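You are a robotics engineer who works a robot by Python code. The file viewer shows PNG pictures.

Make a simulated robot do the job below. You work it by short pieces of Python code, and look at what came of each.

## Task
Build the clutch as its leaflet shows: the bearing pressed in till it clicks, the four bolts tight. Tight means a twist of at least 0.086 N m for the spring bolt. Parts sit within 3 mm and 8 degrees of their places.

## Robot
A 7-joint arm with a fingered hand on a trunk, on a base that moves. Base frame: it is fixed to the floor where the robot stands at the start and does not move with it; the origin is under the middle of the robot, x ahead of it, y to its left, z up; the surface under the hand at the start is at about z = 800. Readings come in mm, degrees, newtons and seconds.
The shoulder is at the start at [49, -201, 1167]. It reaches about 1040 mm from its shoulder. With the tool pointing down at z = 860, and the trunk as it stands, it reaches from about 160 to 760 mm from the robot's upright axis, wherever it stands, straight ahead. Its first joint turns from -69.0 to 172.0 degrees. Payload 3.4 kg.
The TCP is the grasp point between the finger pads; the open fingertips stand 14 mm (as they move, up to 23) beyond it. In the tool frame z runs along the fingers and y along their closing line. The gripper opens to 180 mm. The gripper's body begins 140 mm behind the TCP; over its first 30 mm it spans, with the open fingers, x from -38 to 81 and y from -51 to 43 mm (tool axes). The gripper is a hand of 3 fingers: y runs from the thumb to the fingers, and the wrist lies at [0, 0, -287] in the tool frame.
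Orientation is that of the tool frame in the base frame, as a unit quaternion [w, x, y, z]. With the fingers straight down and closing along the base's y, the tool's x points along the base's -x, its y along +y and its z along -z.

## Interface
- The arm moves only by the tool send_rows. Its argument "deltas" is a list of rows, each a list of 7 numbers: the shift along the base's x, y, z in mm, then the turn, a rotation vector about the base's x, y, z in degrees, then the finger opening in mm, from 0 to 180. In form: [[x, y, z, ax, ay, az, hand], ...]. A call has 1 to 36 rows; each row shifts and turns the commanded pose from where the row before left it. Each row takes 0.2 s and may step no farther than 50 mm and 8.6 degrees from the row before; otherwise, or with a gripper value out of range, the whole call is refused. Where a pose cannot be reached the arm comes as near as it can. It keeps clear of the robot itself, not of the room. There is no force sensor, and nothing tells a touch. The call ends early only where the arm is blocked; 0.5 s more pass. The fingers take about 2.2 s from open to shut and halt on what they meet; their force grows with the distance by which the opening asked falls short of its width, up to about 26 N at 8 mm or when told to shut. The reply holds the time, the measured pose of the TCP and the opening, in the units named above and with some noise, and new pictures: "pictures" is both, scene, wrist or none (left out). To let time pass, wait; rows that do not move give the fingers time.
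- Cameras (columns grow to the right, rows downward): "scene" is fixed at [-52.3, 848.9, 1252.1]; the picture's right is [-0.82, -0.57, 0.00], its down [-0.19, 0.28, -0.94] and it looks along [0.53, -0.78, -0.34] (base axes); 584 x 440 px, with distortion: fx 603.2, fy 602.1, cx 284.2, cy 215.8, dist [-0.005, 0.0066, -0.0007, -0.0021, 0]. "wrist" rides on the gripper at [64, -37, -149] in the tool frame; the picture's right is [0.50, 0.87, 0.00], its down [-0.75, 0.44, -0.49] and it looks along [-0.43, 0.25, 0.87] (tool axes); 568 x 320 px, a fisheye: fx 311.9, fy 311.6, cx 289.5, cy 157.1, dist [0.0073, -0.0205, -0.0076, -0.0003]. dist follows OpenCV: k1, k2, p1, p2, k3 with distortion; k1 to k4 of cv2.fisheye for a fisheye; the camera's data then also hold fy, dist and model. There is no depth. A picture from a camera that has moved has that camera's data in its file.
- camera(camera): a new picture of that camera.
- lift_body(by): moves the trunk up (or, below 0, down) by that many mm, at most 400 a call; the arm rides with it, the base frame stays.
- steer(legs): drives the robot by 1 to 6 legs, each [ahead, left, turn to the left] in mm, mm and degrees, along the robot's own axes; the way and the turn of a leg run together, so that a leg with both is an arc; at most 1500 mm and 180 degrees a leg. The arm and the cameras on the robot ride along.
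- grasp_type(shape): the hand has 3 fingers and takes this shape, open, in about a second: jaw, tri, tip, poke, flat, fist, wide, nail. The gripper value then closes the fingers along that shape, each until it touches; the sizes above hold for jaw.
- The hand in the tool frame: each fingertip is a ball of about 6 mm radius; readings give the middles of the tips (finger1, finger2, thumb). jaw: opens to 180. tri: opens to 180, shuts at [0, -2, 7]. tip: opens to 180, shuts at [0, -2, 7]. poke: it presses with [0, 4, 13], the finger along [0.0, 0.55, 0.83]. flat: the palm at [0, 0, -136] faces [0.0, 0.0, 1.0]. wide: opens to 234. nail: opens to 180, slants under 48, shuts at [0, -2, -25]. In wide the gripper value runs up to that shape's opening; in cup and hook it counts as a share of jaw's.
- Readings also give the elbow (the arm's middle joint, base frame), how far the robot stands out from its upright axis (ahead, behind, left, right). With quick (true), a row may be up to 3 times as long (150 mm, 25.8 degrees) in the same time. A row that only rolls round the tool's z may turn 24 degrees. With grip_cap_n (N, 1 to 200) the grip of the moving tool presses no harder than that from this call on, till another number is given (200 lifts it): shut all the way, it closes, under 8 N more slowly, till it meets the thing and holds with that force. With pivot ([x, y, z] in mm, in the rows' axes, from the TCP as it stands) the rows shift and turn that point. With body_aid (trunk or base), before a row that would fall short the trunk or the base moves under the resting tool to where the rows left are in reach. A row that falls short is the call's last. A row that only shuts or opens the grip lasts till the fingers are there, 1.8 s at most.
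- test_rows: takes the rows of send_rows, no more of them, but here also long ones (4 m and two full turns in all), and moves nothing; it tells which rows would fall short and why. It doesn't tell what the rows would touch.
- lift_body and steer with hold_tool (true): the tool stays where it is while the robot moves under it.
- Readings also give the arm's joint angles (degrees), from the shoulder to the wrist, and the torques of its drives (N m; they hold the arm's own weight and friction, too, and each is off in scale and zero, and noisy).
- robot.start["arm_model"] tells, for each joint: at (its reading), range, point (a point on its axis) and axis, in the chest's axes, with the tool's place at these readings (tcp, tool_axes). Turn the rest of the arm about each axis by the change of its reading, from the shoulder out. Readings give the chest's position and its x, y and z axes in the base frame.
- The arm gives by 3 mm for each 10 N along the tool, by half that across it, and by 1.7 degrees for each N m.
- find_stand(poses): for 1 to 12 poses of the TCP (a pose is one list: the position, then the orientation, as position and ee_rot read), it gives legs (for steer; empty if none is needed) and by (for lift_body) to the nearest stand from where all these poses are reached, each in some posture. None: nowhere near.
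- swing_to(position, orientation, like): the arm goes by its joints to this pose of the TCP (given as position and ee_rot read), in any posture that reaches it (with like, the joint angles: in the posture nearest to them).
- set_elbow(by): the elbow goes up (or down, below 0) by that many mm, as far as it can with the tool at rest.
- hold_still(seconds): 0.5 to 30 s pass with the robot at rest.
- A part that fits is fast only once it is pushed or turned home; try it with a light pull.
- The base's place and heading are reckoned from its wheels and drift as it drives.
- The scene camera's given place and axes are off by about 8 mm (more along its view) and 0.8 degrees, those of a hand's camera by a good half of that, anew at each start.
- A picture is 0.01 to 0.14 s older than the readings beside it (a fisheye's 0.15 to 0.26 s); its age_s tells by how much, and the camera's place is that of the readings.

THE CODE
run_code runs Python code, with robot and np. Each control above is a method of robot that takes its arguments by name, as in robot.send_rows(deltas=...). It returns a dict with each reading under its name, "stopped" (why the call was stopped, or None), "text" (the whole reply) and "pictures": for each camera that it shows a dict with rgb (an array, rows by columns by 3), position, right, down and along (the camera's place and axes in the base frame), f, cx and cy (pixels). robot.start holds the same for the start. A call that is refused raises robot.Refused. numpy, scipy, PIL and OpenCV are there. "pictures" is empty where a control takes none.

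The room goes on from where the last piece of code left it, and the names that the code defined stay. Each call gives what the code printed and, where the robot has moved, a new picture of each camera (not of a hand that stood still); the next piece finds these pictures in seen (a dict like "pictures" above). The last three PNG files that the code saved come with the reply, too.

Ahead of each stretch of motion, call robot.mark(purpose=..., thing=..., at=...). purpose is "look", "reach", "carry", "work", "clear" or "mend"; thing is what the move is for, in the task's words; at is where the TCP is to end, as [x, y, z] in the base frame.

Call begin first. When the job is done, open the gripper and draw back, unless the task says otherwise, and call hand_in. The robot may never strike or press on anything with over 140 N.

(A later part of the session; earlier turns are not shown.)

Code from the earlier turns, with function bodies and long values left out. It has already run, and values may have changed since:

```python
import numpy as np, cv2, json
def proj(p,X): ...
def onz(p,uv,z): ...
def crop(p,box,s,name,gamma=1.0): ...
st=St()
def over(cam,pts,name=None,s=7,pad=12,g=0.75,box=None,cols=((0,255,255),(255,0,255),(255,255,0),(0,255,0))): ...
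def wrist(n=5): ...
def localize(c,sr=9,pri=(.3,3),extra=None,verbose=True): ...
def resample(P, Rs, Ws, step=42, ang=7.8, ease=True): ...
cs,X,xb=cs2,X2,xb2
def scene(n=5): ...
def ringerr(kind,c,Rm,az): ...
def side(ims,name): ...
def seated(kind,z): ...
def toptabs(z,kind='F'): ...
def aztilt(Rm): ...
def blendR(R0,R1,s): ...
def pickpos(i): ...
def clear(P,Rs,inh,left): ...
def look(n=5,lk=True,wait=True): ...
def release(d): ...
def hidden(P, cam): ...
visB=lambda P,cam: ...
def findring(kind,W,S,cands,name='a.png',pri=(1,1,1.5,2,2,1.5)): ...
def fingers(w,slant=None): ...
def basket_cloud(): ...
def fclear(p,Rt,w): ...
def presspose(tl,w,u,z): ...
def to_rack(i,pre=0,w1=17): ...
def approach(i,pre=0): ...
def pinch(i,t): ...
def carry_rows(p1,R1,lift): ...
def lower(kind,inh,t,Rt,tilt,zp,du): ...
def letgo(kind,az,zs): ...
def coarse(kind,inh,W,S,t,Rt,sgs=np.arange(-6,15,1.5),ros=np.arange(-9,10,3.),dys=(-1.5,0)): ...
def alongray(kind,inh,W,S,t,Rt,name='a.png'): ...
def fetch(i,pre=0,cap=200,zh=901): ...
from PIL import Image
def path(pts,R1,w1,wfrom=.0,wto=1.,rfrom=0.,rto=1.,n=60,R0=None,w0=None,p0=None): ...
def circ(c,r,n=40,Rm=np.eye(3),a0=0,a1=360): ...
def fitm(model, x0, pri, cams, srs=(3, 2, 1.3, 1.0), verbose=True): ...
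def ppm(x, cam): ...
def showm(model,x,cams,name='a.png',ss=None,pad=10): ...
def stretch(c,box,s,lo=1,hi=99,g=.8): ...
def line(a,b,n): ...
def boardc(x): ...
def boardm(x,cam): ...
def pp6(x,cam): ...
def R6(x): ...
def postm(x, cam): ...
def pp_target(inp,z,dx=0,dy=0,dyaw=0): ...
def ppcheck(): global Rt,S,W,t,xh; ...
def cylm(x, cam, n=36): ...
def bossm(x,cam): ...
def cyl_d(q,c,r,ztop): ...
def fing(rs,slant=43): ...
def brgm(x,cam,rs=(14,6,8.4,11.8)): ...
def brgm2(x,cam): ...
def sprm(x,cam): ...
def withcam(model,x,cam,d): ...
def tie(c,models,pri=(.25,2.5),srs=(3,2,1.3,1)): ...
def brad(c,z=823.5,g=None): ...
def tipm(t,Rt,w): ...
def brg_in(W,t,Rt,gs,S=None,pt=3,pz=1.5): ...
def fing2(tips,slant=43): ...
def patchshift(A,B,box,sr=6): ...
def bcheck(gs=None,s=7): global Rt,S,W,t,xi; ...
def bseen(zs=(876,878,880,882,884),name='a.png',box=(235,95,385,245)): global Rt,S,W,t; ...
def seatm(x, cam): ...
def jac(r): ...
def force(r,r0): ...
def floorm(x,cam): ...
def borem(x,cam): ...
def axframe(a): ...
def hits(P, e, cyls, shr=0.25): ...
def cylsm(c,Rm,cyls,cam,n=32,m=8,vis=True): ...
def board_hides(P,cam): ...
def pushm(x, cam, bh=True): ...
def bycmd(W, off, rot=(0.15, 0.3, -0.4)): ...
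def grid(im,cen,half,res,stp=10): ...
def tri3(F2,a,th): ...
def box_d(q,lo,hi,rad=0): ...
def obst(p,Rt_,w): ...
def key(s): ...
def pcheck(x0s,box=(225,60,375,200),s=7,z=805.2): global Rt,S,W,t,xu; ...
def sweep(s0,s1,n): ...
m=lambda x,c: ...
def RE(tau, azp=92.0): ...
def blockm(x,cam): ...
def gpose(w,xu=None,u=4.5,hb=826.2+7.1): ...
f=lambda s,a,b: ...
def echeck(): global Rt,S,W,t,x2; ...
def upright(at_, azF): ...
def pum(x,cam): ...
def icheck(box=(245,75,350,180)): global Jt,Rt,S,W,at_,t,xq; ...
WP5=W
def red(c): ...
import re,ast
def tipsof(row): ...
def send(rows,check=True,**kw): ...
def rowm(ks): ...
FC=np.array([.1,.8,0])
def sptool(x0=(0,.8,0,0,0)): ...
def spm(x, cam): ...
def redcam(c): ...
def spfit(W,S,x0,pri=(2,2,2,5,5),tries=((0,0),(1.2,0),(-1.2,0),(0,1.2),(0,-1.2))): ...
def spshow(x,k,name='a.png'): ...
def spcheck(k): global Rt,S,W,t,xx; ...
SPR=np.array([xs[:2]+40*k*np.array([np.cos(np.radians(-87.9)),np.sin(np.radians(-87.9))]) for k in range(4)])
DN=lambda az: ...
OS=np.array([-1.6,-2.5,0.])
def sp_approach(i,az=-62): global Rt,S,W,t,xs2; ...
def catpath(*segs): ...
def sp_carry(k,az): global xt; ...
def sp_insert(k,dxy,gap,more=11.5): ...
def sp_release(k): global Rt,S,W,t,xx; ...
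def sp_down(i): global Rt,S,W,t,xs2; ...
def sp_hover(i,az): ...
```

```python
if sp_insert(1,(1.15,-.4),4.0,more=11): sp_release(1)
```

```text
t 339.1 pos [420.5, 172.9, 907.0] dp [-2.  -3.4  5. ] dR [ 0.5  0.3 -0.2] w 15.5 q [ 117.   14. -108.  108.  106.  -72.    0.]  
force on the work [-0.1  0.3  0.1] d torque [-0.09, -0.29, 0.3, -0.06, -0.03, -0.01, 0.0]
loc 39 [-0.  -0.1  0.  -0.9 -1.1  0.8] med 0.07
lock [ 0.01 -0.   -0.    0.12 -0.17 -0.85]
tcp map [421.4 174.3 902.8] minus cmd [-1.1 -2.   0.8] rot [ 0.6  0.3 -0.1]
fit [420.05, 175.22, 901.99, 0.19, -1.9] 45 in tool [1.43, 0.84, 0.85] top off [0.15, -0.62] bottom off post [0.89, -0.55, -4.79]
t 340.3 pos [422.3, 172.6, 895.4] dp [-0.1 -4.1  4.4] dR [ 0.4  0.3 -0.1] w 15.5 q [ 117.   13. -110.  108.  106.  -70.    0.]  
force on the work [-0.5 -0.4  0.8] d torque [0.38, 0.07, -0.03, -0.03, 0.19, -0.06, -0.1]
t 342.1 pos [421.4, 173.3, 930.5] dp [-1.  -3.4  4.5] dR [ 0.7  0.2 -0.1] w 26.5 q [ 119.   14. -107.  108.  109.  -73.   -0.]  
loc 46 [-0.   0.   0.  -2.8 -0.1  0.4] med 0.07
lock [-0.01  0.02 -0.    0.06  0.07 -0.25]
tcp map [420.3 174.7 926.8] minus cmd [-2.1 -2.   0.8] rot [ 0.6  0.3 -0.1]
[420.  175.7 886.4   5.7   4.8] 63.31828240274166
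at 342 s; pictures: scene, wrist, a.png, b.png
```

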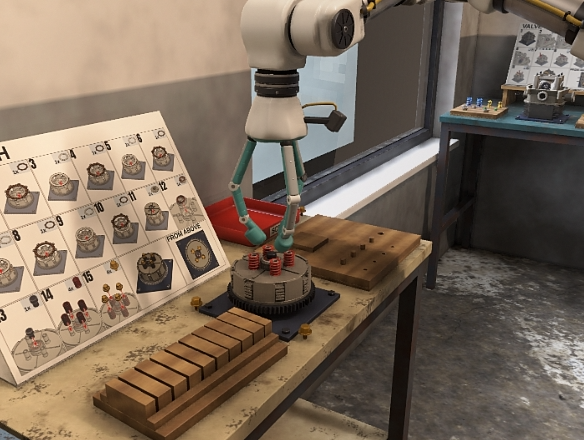

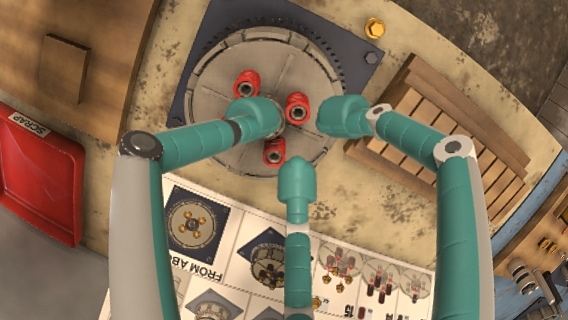

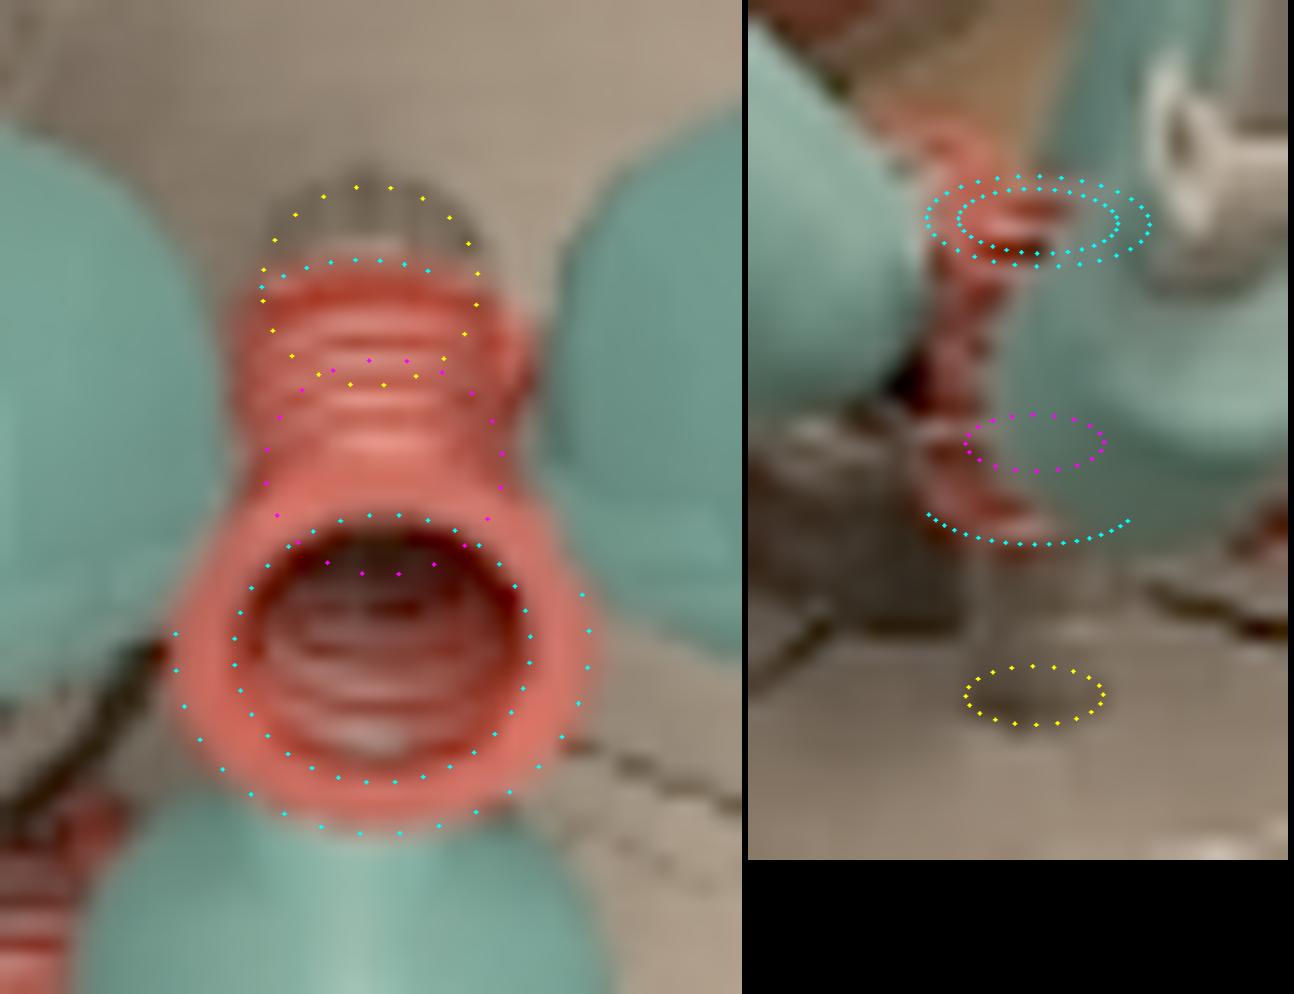

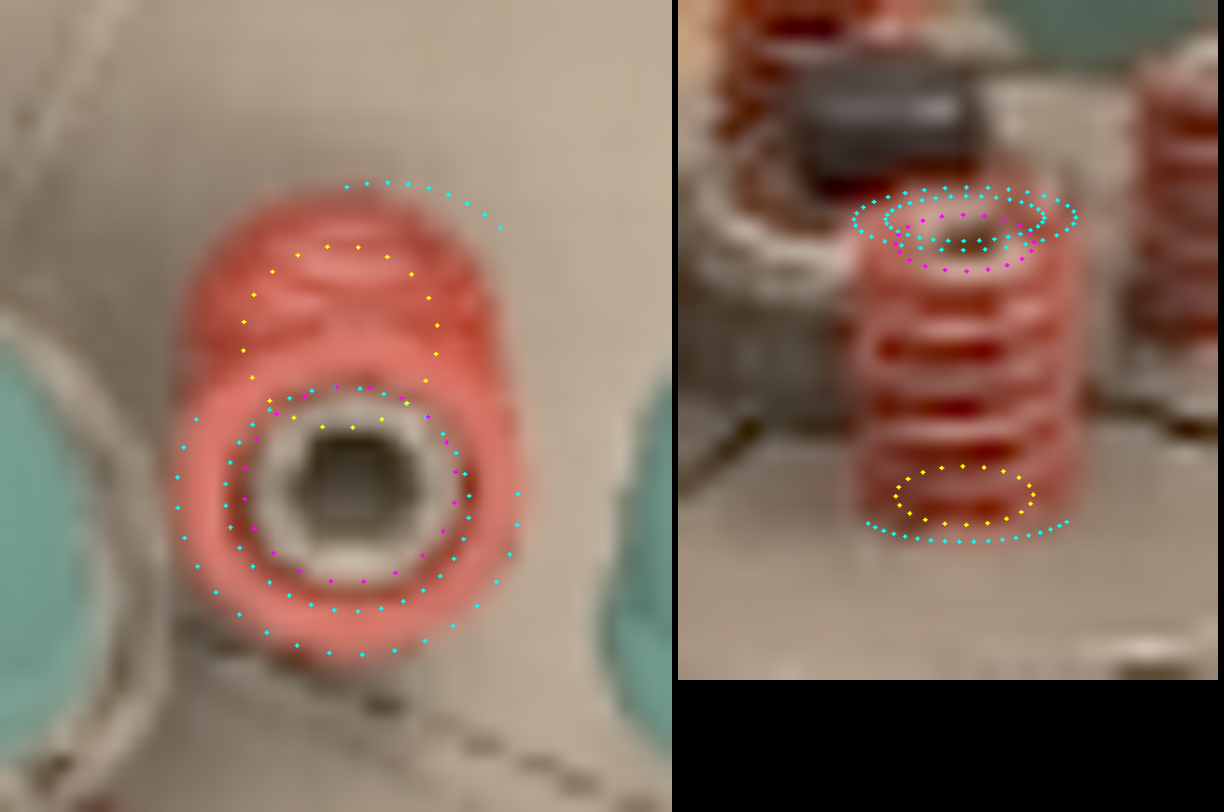

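```python
W=localize(wrist(16)); S=scene(24); cs['C2']=W; SC2=S
BO=np.array([(346,216),(525.6,235.7),(570,65),(622.1,-219.5)])
def tiles(p,cams,half=20,size=330):
    out=[]
    for nm,c in cams:
        u=proj(c,np.array([p]))[0]; d=np.linalg.norm(c['position']-p); h=int(np.ceil(half*c['f']/d)); H,W_=c['rgb'].shape[:2]
        if (p-c['position'])@c['along']>0 and h<u[0]<W_-h and h<u[1]<H-h:
            b=(int(u[0])-h,int(u[1])-h,int(u[0])+h,int(u[1])+h); im=crop(c,b,size/(2*h),None,.65).copy(); cv2.putText(im,'%s %d'%(nm,d),(4,18),0,.6,(255,255,255),2); out.append(cv2.resize(im,(size,size)))
    return out
def sheet(ims,name,n=6):
    ims=ims+[np.zeros_like(ims[0])]*(-len(ims)%n); Image.fromarray(np.vstack([np.hstack(ims[i:i+n]) for i in range(0,len(ims),n)])).save(name)
al=[('S',S)]+[(k,c) for k,c in cs.items() if k!='S']+[('WP5',WP5)]
for i,nm in((0,'a.png'),(1,'b.png'),(2,'c.png')): sheet(tiles(np.r_[BO[i],808],al,size=310),nm)
```

```text
loc 46 [-0.   0.   0.  -2.8 -0.1  0.4] med 0.07
at 342 s; pictures: a.png, b.png, c.png
```

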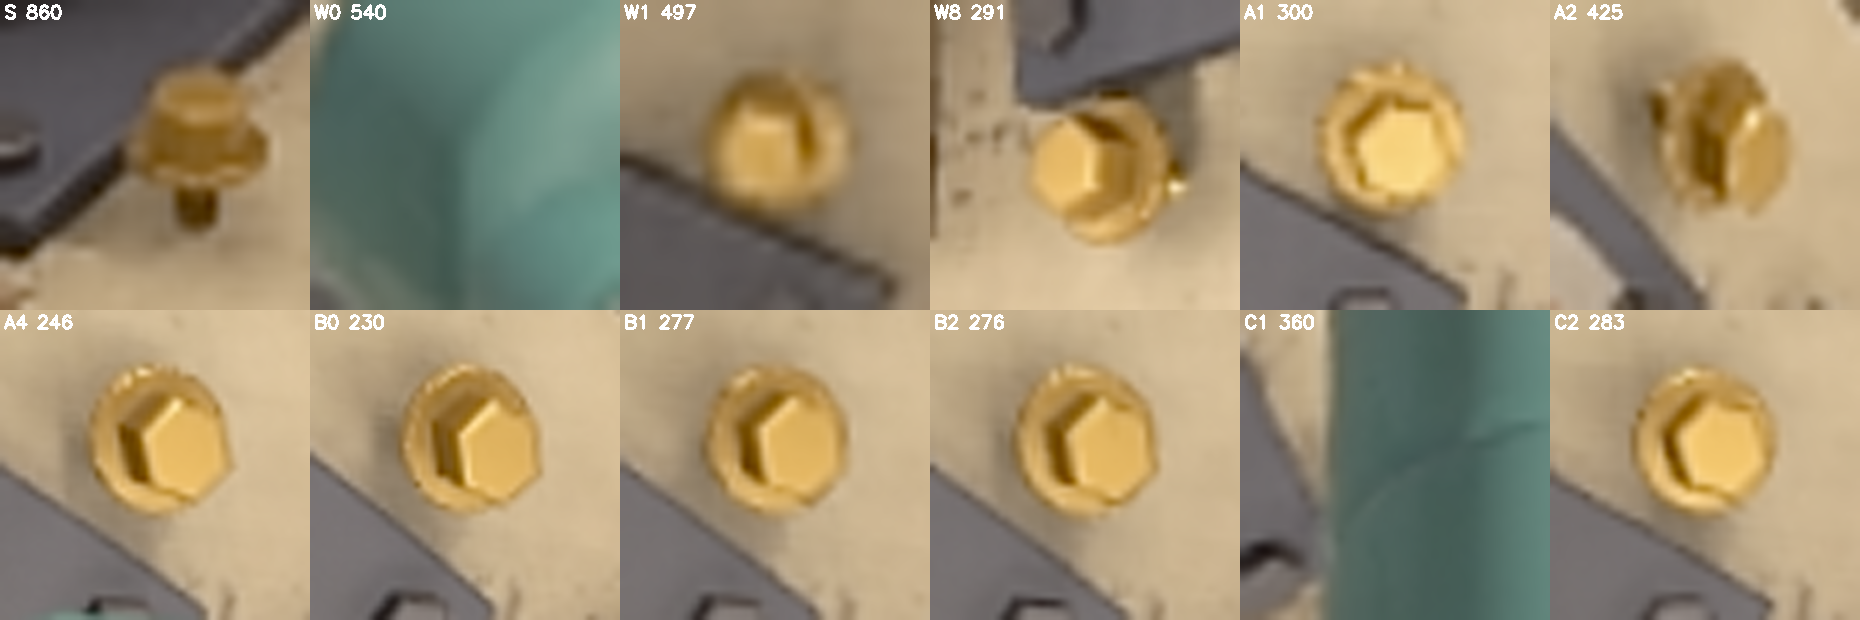

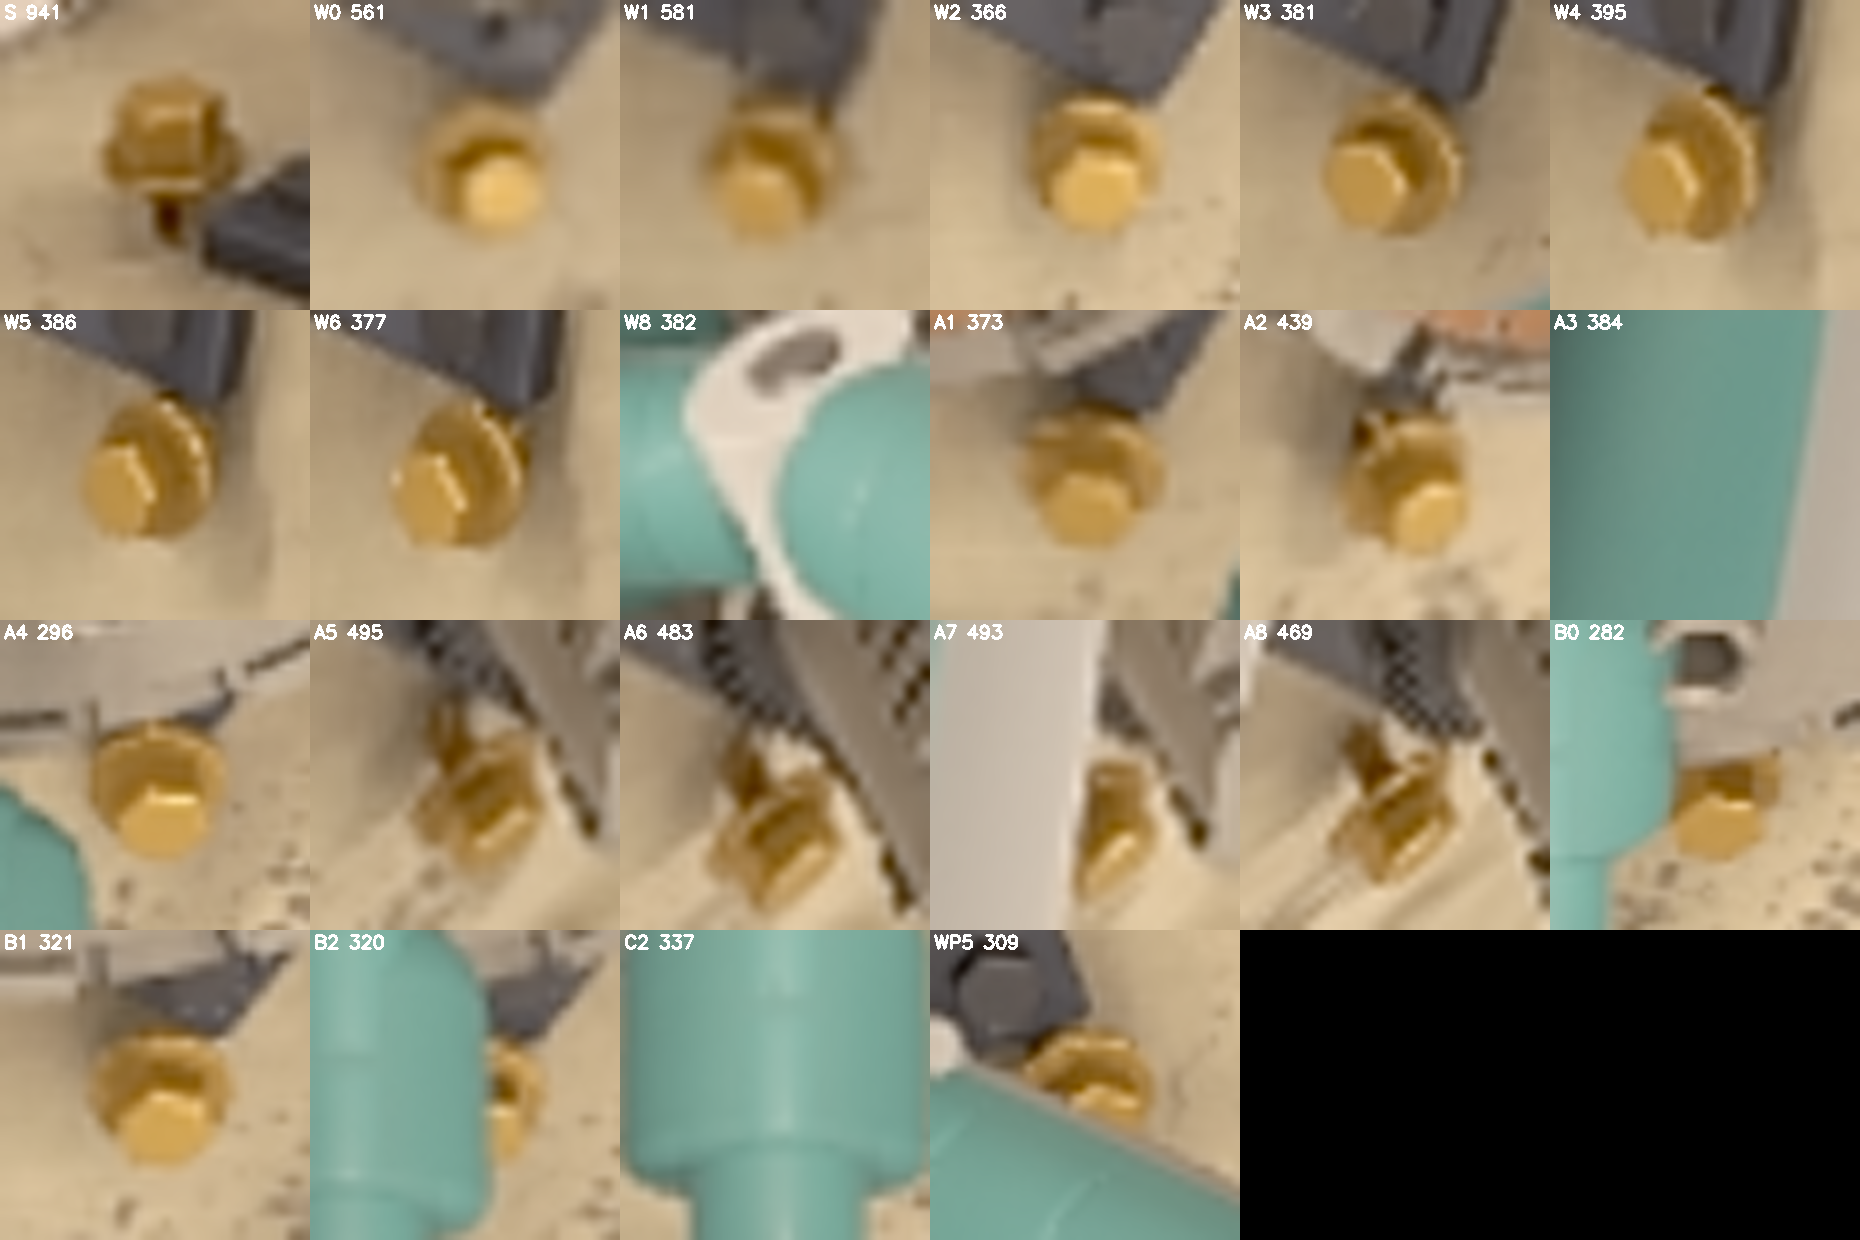

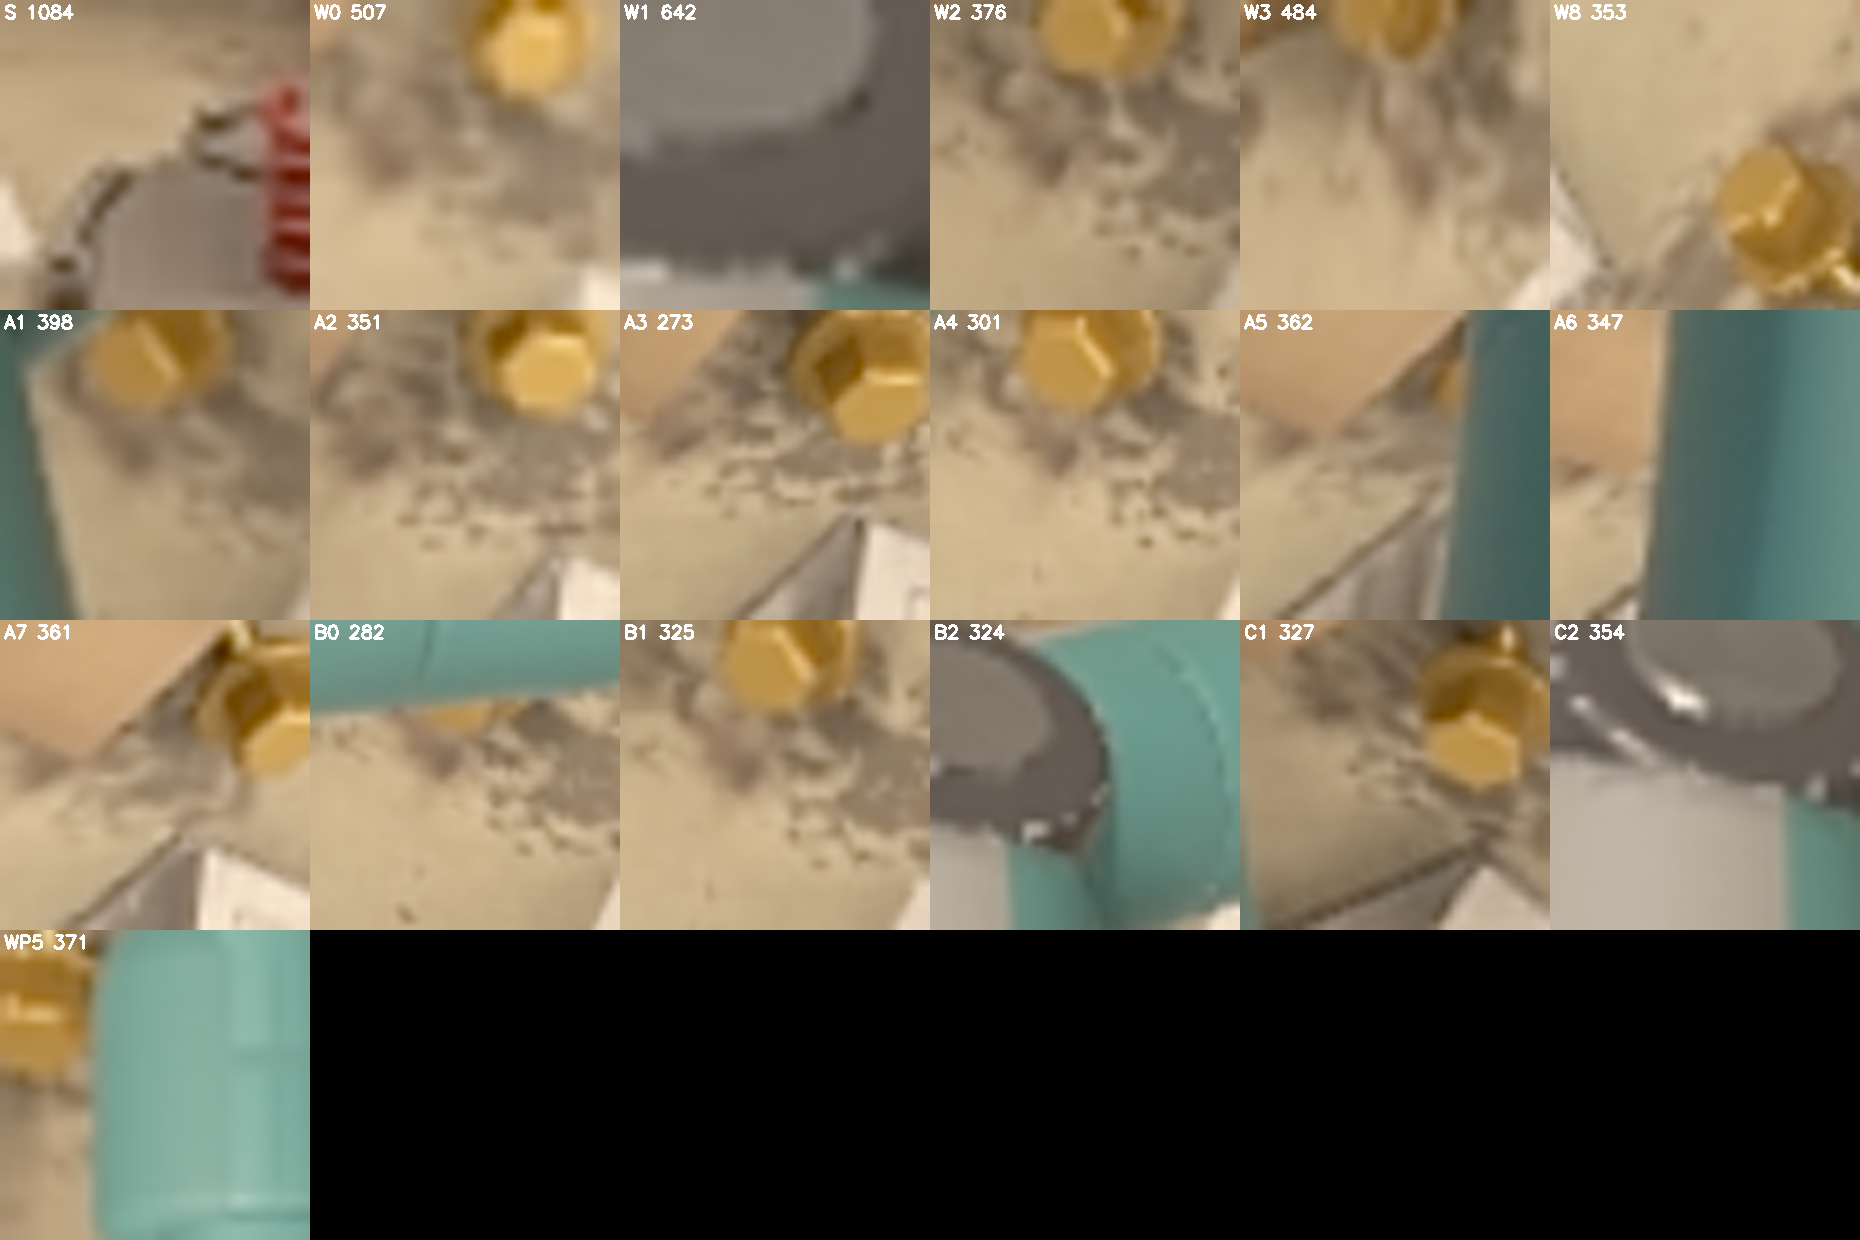

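```python
def boltm0(c,Rm,yaw,D,cam):
    # c: top centre; yaw: azimuth of a flat's normal; D: apothem, hex height, flange R, flange thickness, shank R, total length
    ap,hh,Rf,tf,Rs_,L=D; e=(cam['position']-c)@Rm; P=[];T=[];V=[]
    cyl=[(ap*1.0,-hh,0),(Rf,-hh-tf,-hh),(Rs_,-L,-hh-tf)]
    for k in range(6):
        a=np.radians(yaw+60*k); n=np.array([np.cos(a),np.sin(a),0]); tt=np.array([-n[1],n[0],0]); h=ap*np.tan(np.pi/6); face=(e-n*ap)@n>0
        p,t_=line(n*ap-tt*h*.7,n*ap+tt*h*.7,5); P.append(p);T.append(t_);V.append(np.ones(5))
        P.append(p-[0,0,hh]);T.append(t_);V.append(np.ones(5)*face*.6)
        a2=a+np.pi/3; n2=np.array([np.cos(a2),np.sin(a2),0]); f2=(e-n2*ap)@n2>0
        p,t_=line(n*ap+tt*h-[0,0,1.5],n*ap+tt*h-[0,0,hh-1],4); P.append(p);T.append(t_);V.append(np.ones(4)*(1. if face!=f2 else .5*face))
    eh=np.r_[e[:2]/np.linalg.norm(e[:2]),0]
    p,t_=circ([0,0,-hh],Rf,36); P.append(p);T.append(t_);V.append(~hits(p,e,[(ap*1.12,-hh,0)])*np.where(p@eh>0,.3,1.))
    p,t_=circ([0,0,-hh-tf],Rf,36); P.append(p);T.append(t_);V.append((p@eh>0)*1.)
    side_=np.array([-eh[1],eh[0],0])
    for sg in(1,-1):
        p,t_=line(side_*sg*Rs_-[0,0,L-.5],side_*sg*Rs_-[0,0,hh+tf+.5],6); P.append(p);T.append(t_);V.append(~hits(p,e,[(Rf+.5,-hh-tf,-hh)])*1.)
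    p,t_=circ([0,0,-L],Rs_,14); P.append(p);T.append(t_);V.append((p@eh>0)*~hits(p,e,[(Rf+.5,-hh-tf,-hh)])*1.)
    return np.vstack(P)@Rm.T+c,np.vstack(T)@Rm.T,np.concatenate(V).astype(float)
I3=np.eye(3)
def bfull(x,cam): return boltm0(x[:3],I3,x[3],np.r_[x[4:9],x[2]-797.3],cam)
cams0=[S]+[cs[k] for k in('W8','A1','A4','B0','B1','B2','C2')]
p0=onz(cs['B0'],proj(cs['B0'],np.array([[346,216,808.]]))[0]+[0,0],808) if False else None
best=max((fitm(bfull,[344+dx,215.5+dy,817.5,yw,5.8,8,9.9,2,2.6],[3,3,2,20,1,2,1,1,.5],cams0,srs=(2.5,1.6,1.2,1),verbose=False) for dx,dy in((0,0),(1.5,0),(-1,0)) for yw in(0,20,40)),key=lambda o:o[1])
xb=best[0]; print(np.round(xb,2).tolist(),best[1])
sheet([cv2.resize(over(c,[bfull(xb,c)[0][bfull(xb,c)[2]>0]],s=14,g=.65,pad=5),(460,460)) for c in cams0],'a.png',4)
```

```text
[343.33, 213.19, 817.57, 19.4, 5.99, 7.76, 9.23, 0.69, 1.84] 306.6466544584059
at 342 s; pictures: a.png
```

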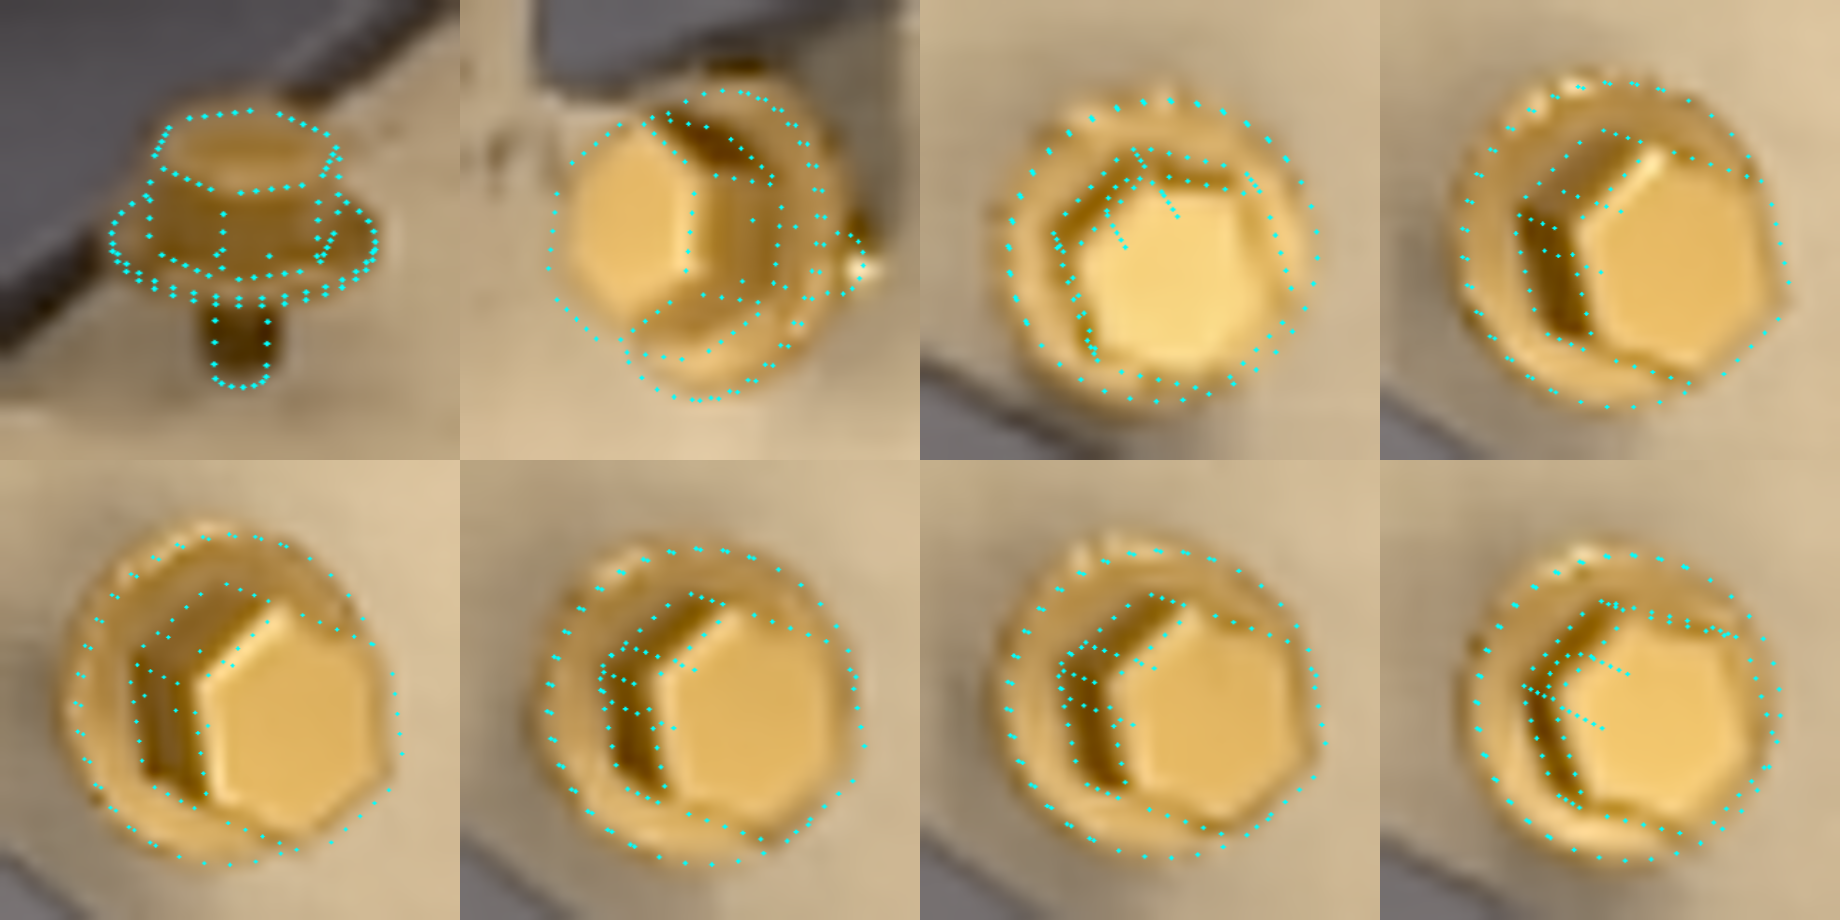

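```python
BD=np.array([5.9,7.9,9.5,1.7,2.3,20.1])
def bm(x,cam): return boltm0(x[:3],I3,x[3],BD,cam)
BX={}
sets={0:((343.3,213.2),cams0),1:((525.6,235.7),[S]+[cs[k] for k in('W2','W3','W4','W5','W6','A4','B1')]),2:(None,[cs[k] for k in('W2','W8','A1','A2','A3','A4','B1','C1')]),3:((622.1,-219.5),[S,cs['P0']]+[cs[k] for k in('A5','A6','A7','A8')])}
u=proj(cs['A3'],np.array([[570,65,808.]]))[0]+np.array([870-775,400-465])*46/310; p2=onz(cs['A3'],u,817.5); print(p2); sets[2]=(np.ravel(p2)[:2],sets[2][1])
for i,(p,cams_) in sets.items():
    cams_=[c for c in cams_ if 8<proj(c,np.array([[*p,812.]]))[0,0]<c['rgb'].shape[1]-8 and 8<proj(c,np.array([[*p,812.]]))[0,1]<c['rgb'].shape[0]-8]
    x,sc=max((fitm(bm,[p[0]+dx,p[1]+dy,817.4,yw],[3,3,.7,20],cams_,srs=(2.5,1.6,1.2,1),verbose=False) for dx,dy in((0,0),(1.5,0),(-1.5,0),(0,1.5),(0,-1.5)) for yw in(0,20,40)),key=lambda o:o[1])
    BX[i]=x; print(i,np.round(x,2).tolist(),round(sc))
    if i: sheet([cv2.resize(over(c,[bm(x,c)[0][bm(x,c)[2]>0]],s=14,g=.65,pad=5),(400,400)) for c in cams_],'abc'[i-1]+'.png',4)
```

```text
[[548.9  60.2 817.5]]
0 [343.27, 212.86, 818.06, 21.79] 284
1 [525.13, 234.84, 817.96, 15.99] 295
2 [548.31, 59.57, 817.52, 18.71] 234
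3 [621.82, -218.87, 819.12, 40.7] 148
at 342 s; pictures: a.png, b.png, c.png
```

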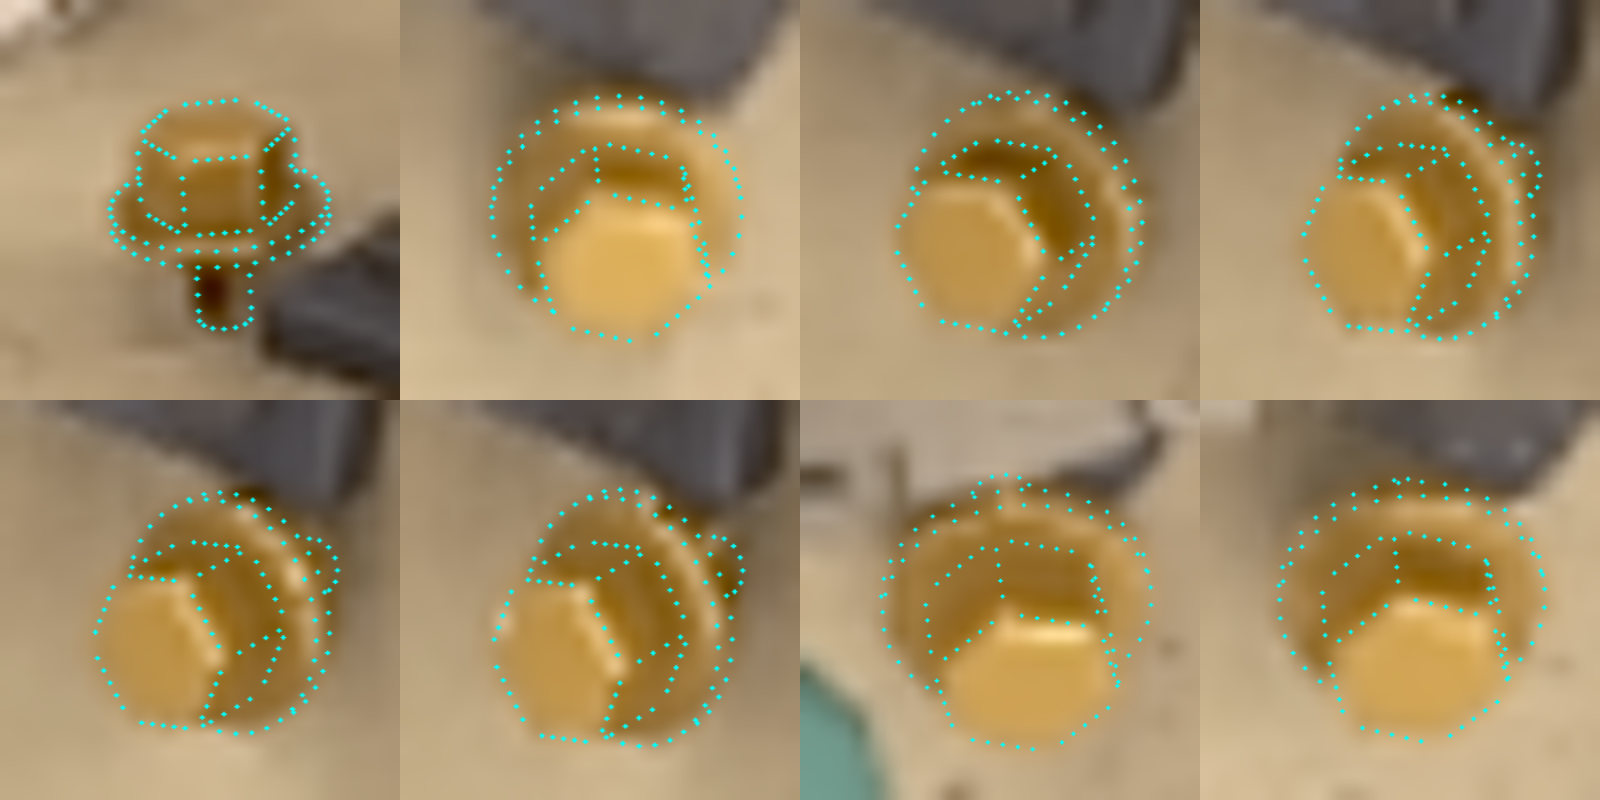

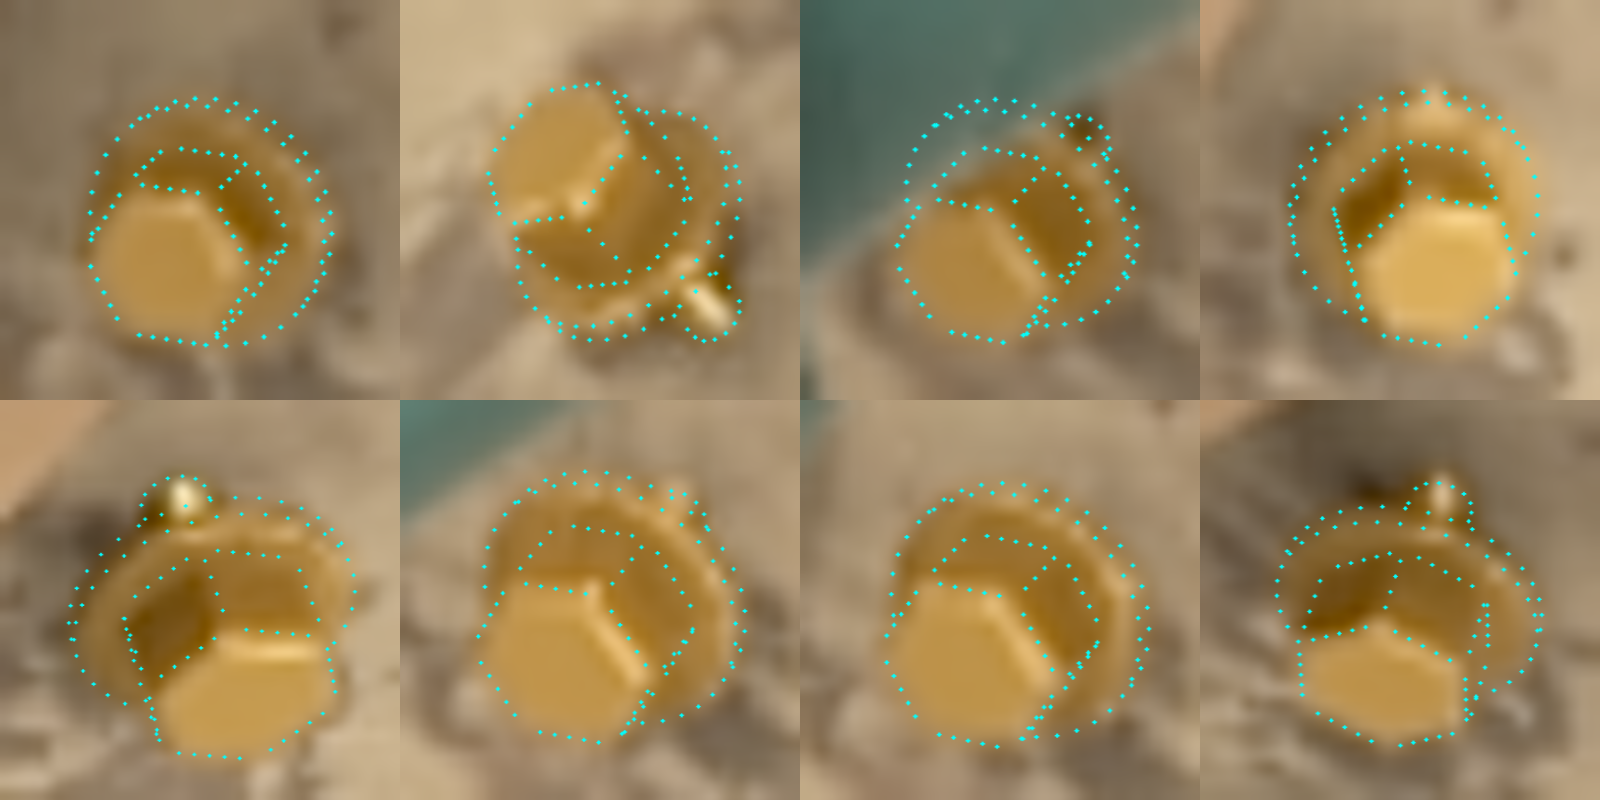

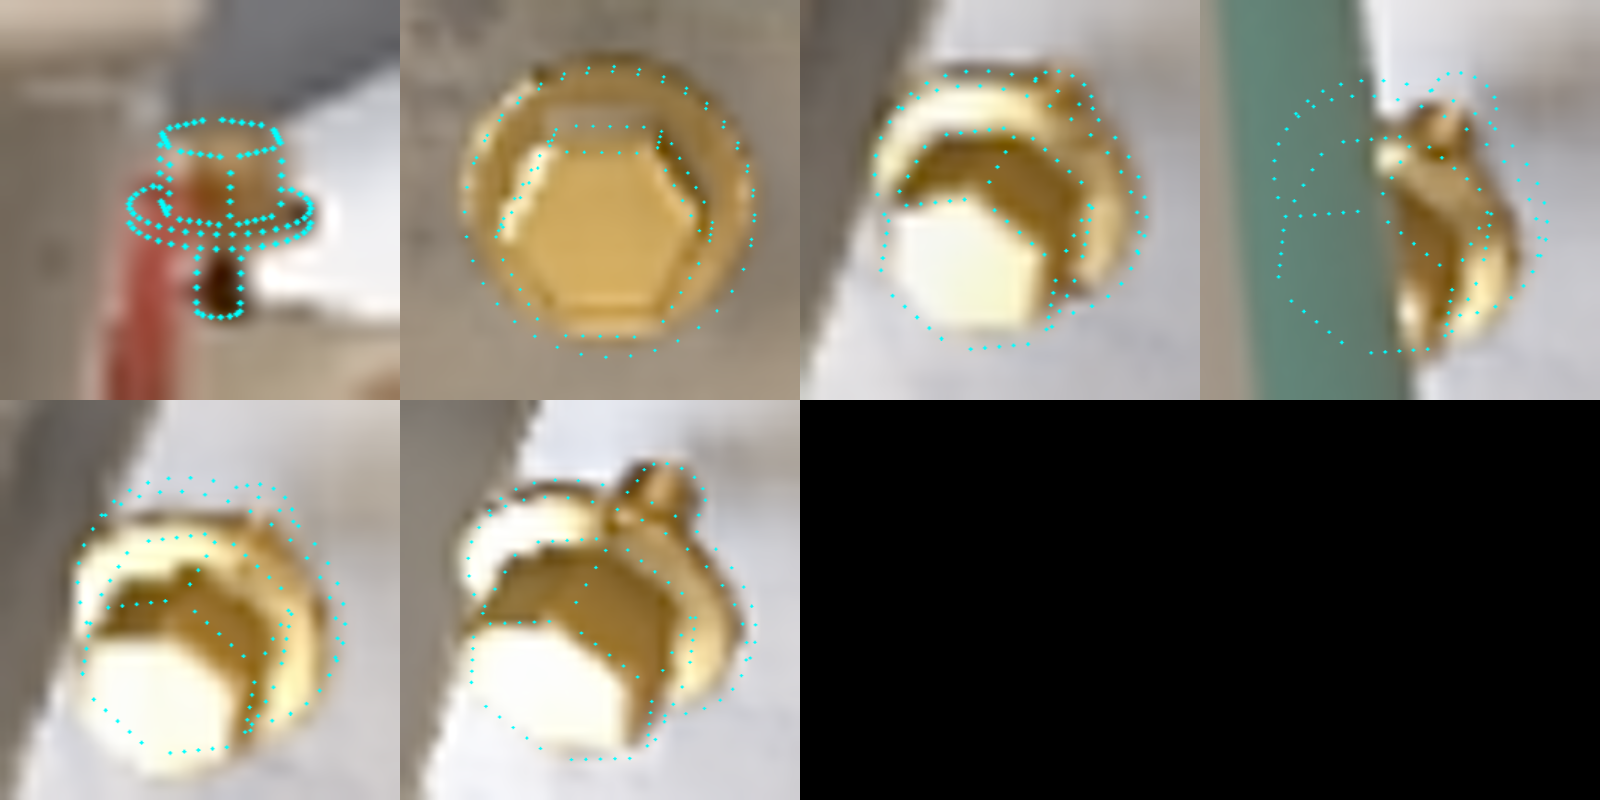

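```python
q=robot.camera(camera='wrist'); print([k for k in q if k not in('pictures',)]); print(q['text'][:600])
tq=[robot.hold_still(seconds=.5) for _ in range(8)]
print([x['joint torques'][6] for x in tq],[x['joint torques'][2] for x in tq],[x['joint angles'][6] for x in tq],[x['clock'] for x in tq])
z=st.R[:,2]
for row,kw in(([0,0,0,*(z*23.9),26],{}),([0,0,-.3,*(z*23.9),26],{}),([.3,.3,-.3,*(z*23.9),26],{}),([0,0,-.3,0,0,-23.9,26],{})):
    try: print(robot.test_rows(deltas=[[float(v) for v in row]],**kw)['text'][:80])
    except Exception as e: print('ref',e)
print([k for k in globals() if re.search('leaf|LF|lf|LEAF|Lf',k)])
```

```text
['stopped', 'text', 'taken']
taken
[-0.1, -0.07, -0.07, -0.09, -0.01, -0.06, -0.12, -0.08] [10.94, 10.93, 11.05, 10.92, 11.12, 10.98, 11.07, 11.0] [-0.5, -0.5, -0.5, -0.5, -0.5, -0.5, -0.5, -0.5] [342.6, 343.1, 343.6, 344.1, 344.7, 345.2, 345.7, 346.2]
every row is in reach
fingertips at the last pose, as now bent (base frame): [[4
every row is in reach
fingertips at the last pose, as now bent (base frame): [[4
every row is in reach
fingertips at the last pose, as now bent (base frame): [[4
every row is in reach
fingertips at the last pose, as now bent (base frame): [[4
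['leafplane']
at 346 s; pictures: scene, wrist
```

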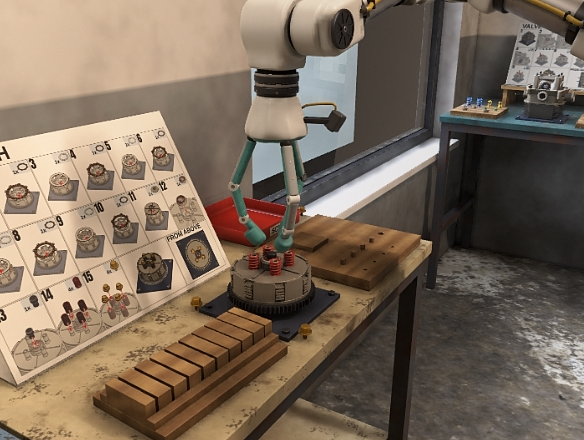

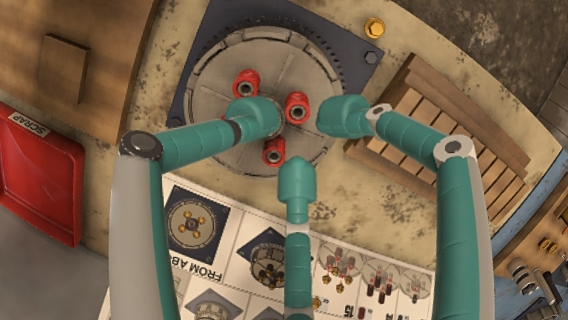

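```python
BX[0][:4]=[343.3,213.0,817.6,20.5]; ZB=817.6; HG=4.9   # TCP this far above the bolt's top at the grasp
R1=DN(20.5); p1=np.r_[BX[0][:2],ZB+HG+22]-np.array([-.6,-2.4,-.6])-R1@FC
P,Rs,Ws=path([np.array([375,200,935.]),np.r_[p1[:2],925],p1],R1,22,rto=.7)
robot.mark(purpose='reach',thing='spring bolt',at=(p1-[0,0,22]).tolist())
r=send(resample(P,Rs,Ws,step=26),pictures='none')
def bfit(cams,x0,pri=(3,3,1,10),ds=((0,0),(1.3,0),(-1.3,0),(0,1.3),(0,-1.3))):
    return max((fitm(bm,np.array(x0)+[dx,dy,0,0],pri,cams,srs=(2.5,1.6,1.2,1),verbose=False) for dx,dy in ds),key=lambda o:o[1])
def bshow(x,name='a.png',model=None):
    m=model or bm; side([over(c,[m(x,c)[0][m(x,c)[2]>0]],s=s_,g=.65,pad=pd) for c,s_,pd in((W,10,24),(S,14,20))],name)
W,S,t,Rt=look(n=8,wait=False,lk=False)
xb,sc=bfit([W],BX[0],(3,3,.05,10)); print(np.round(xb,2).tolist(),sc,'top in tool',(xb[:3]-t)@Rt,'thumb az',np.degrees(np.arctan2(-Rt[1,1],-Rt[0,1]))); bshow(xb)
```

```text
t 350.4 pos [343.0, 211.7, 850.2] dp [-1.6 -4.1  5.1] dR [-0.6  0.2 -0.3] w 22.2 q [ 107.   10. -104.  117.   94.  -76.  -96.]  
loc 12 [ 0.3 -0.1  0.   2.5  0.4 -1.5] med 0.07
tcp map [343.6 213.7 844.6] minus cmd [-1.1 -2.1 -0.5] rot [-0.4  0.1 -0.1]
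[344.3, 212.24, 817.6, 16.25] 34.33554680089829 top in tool [ 1.3 -0.1 27.1] thumb az 20.378253898039386
at 350 s; pictures: scene, wrist, a.png
```

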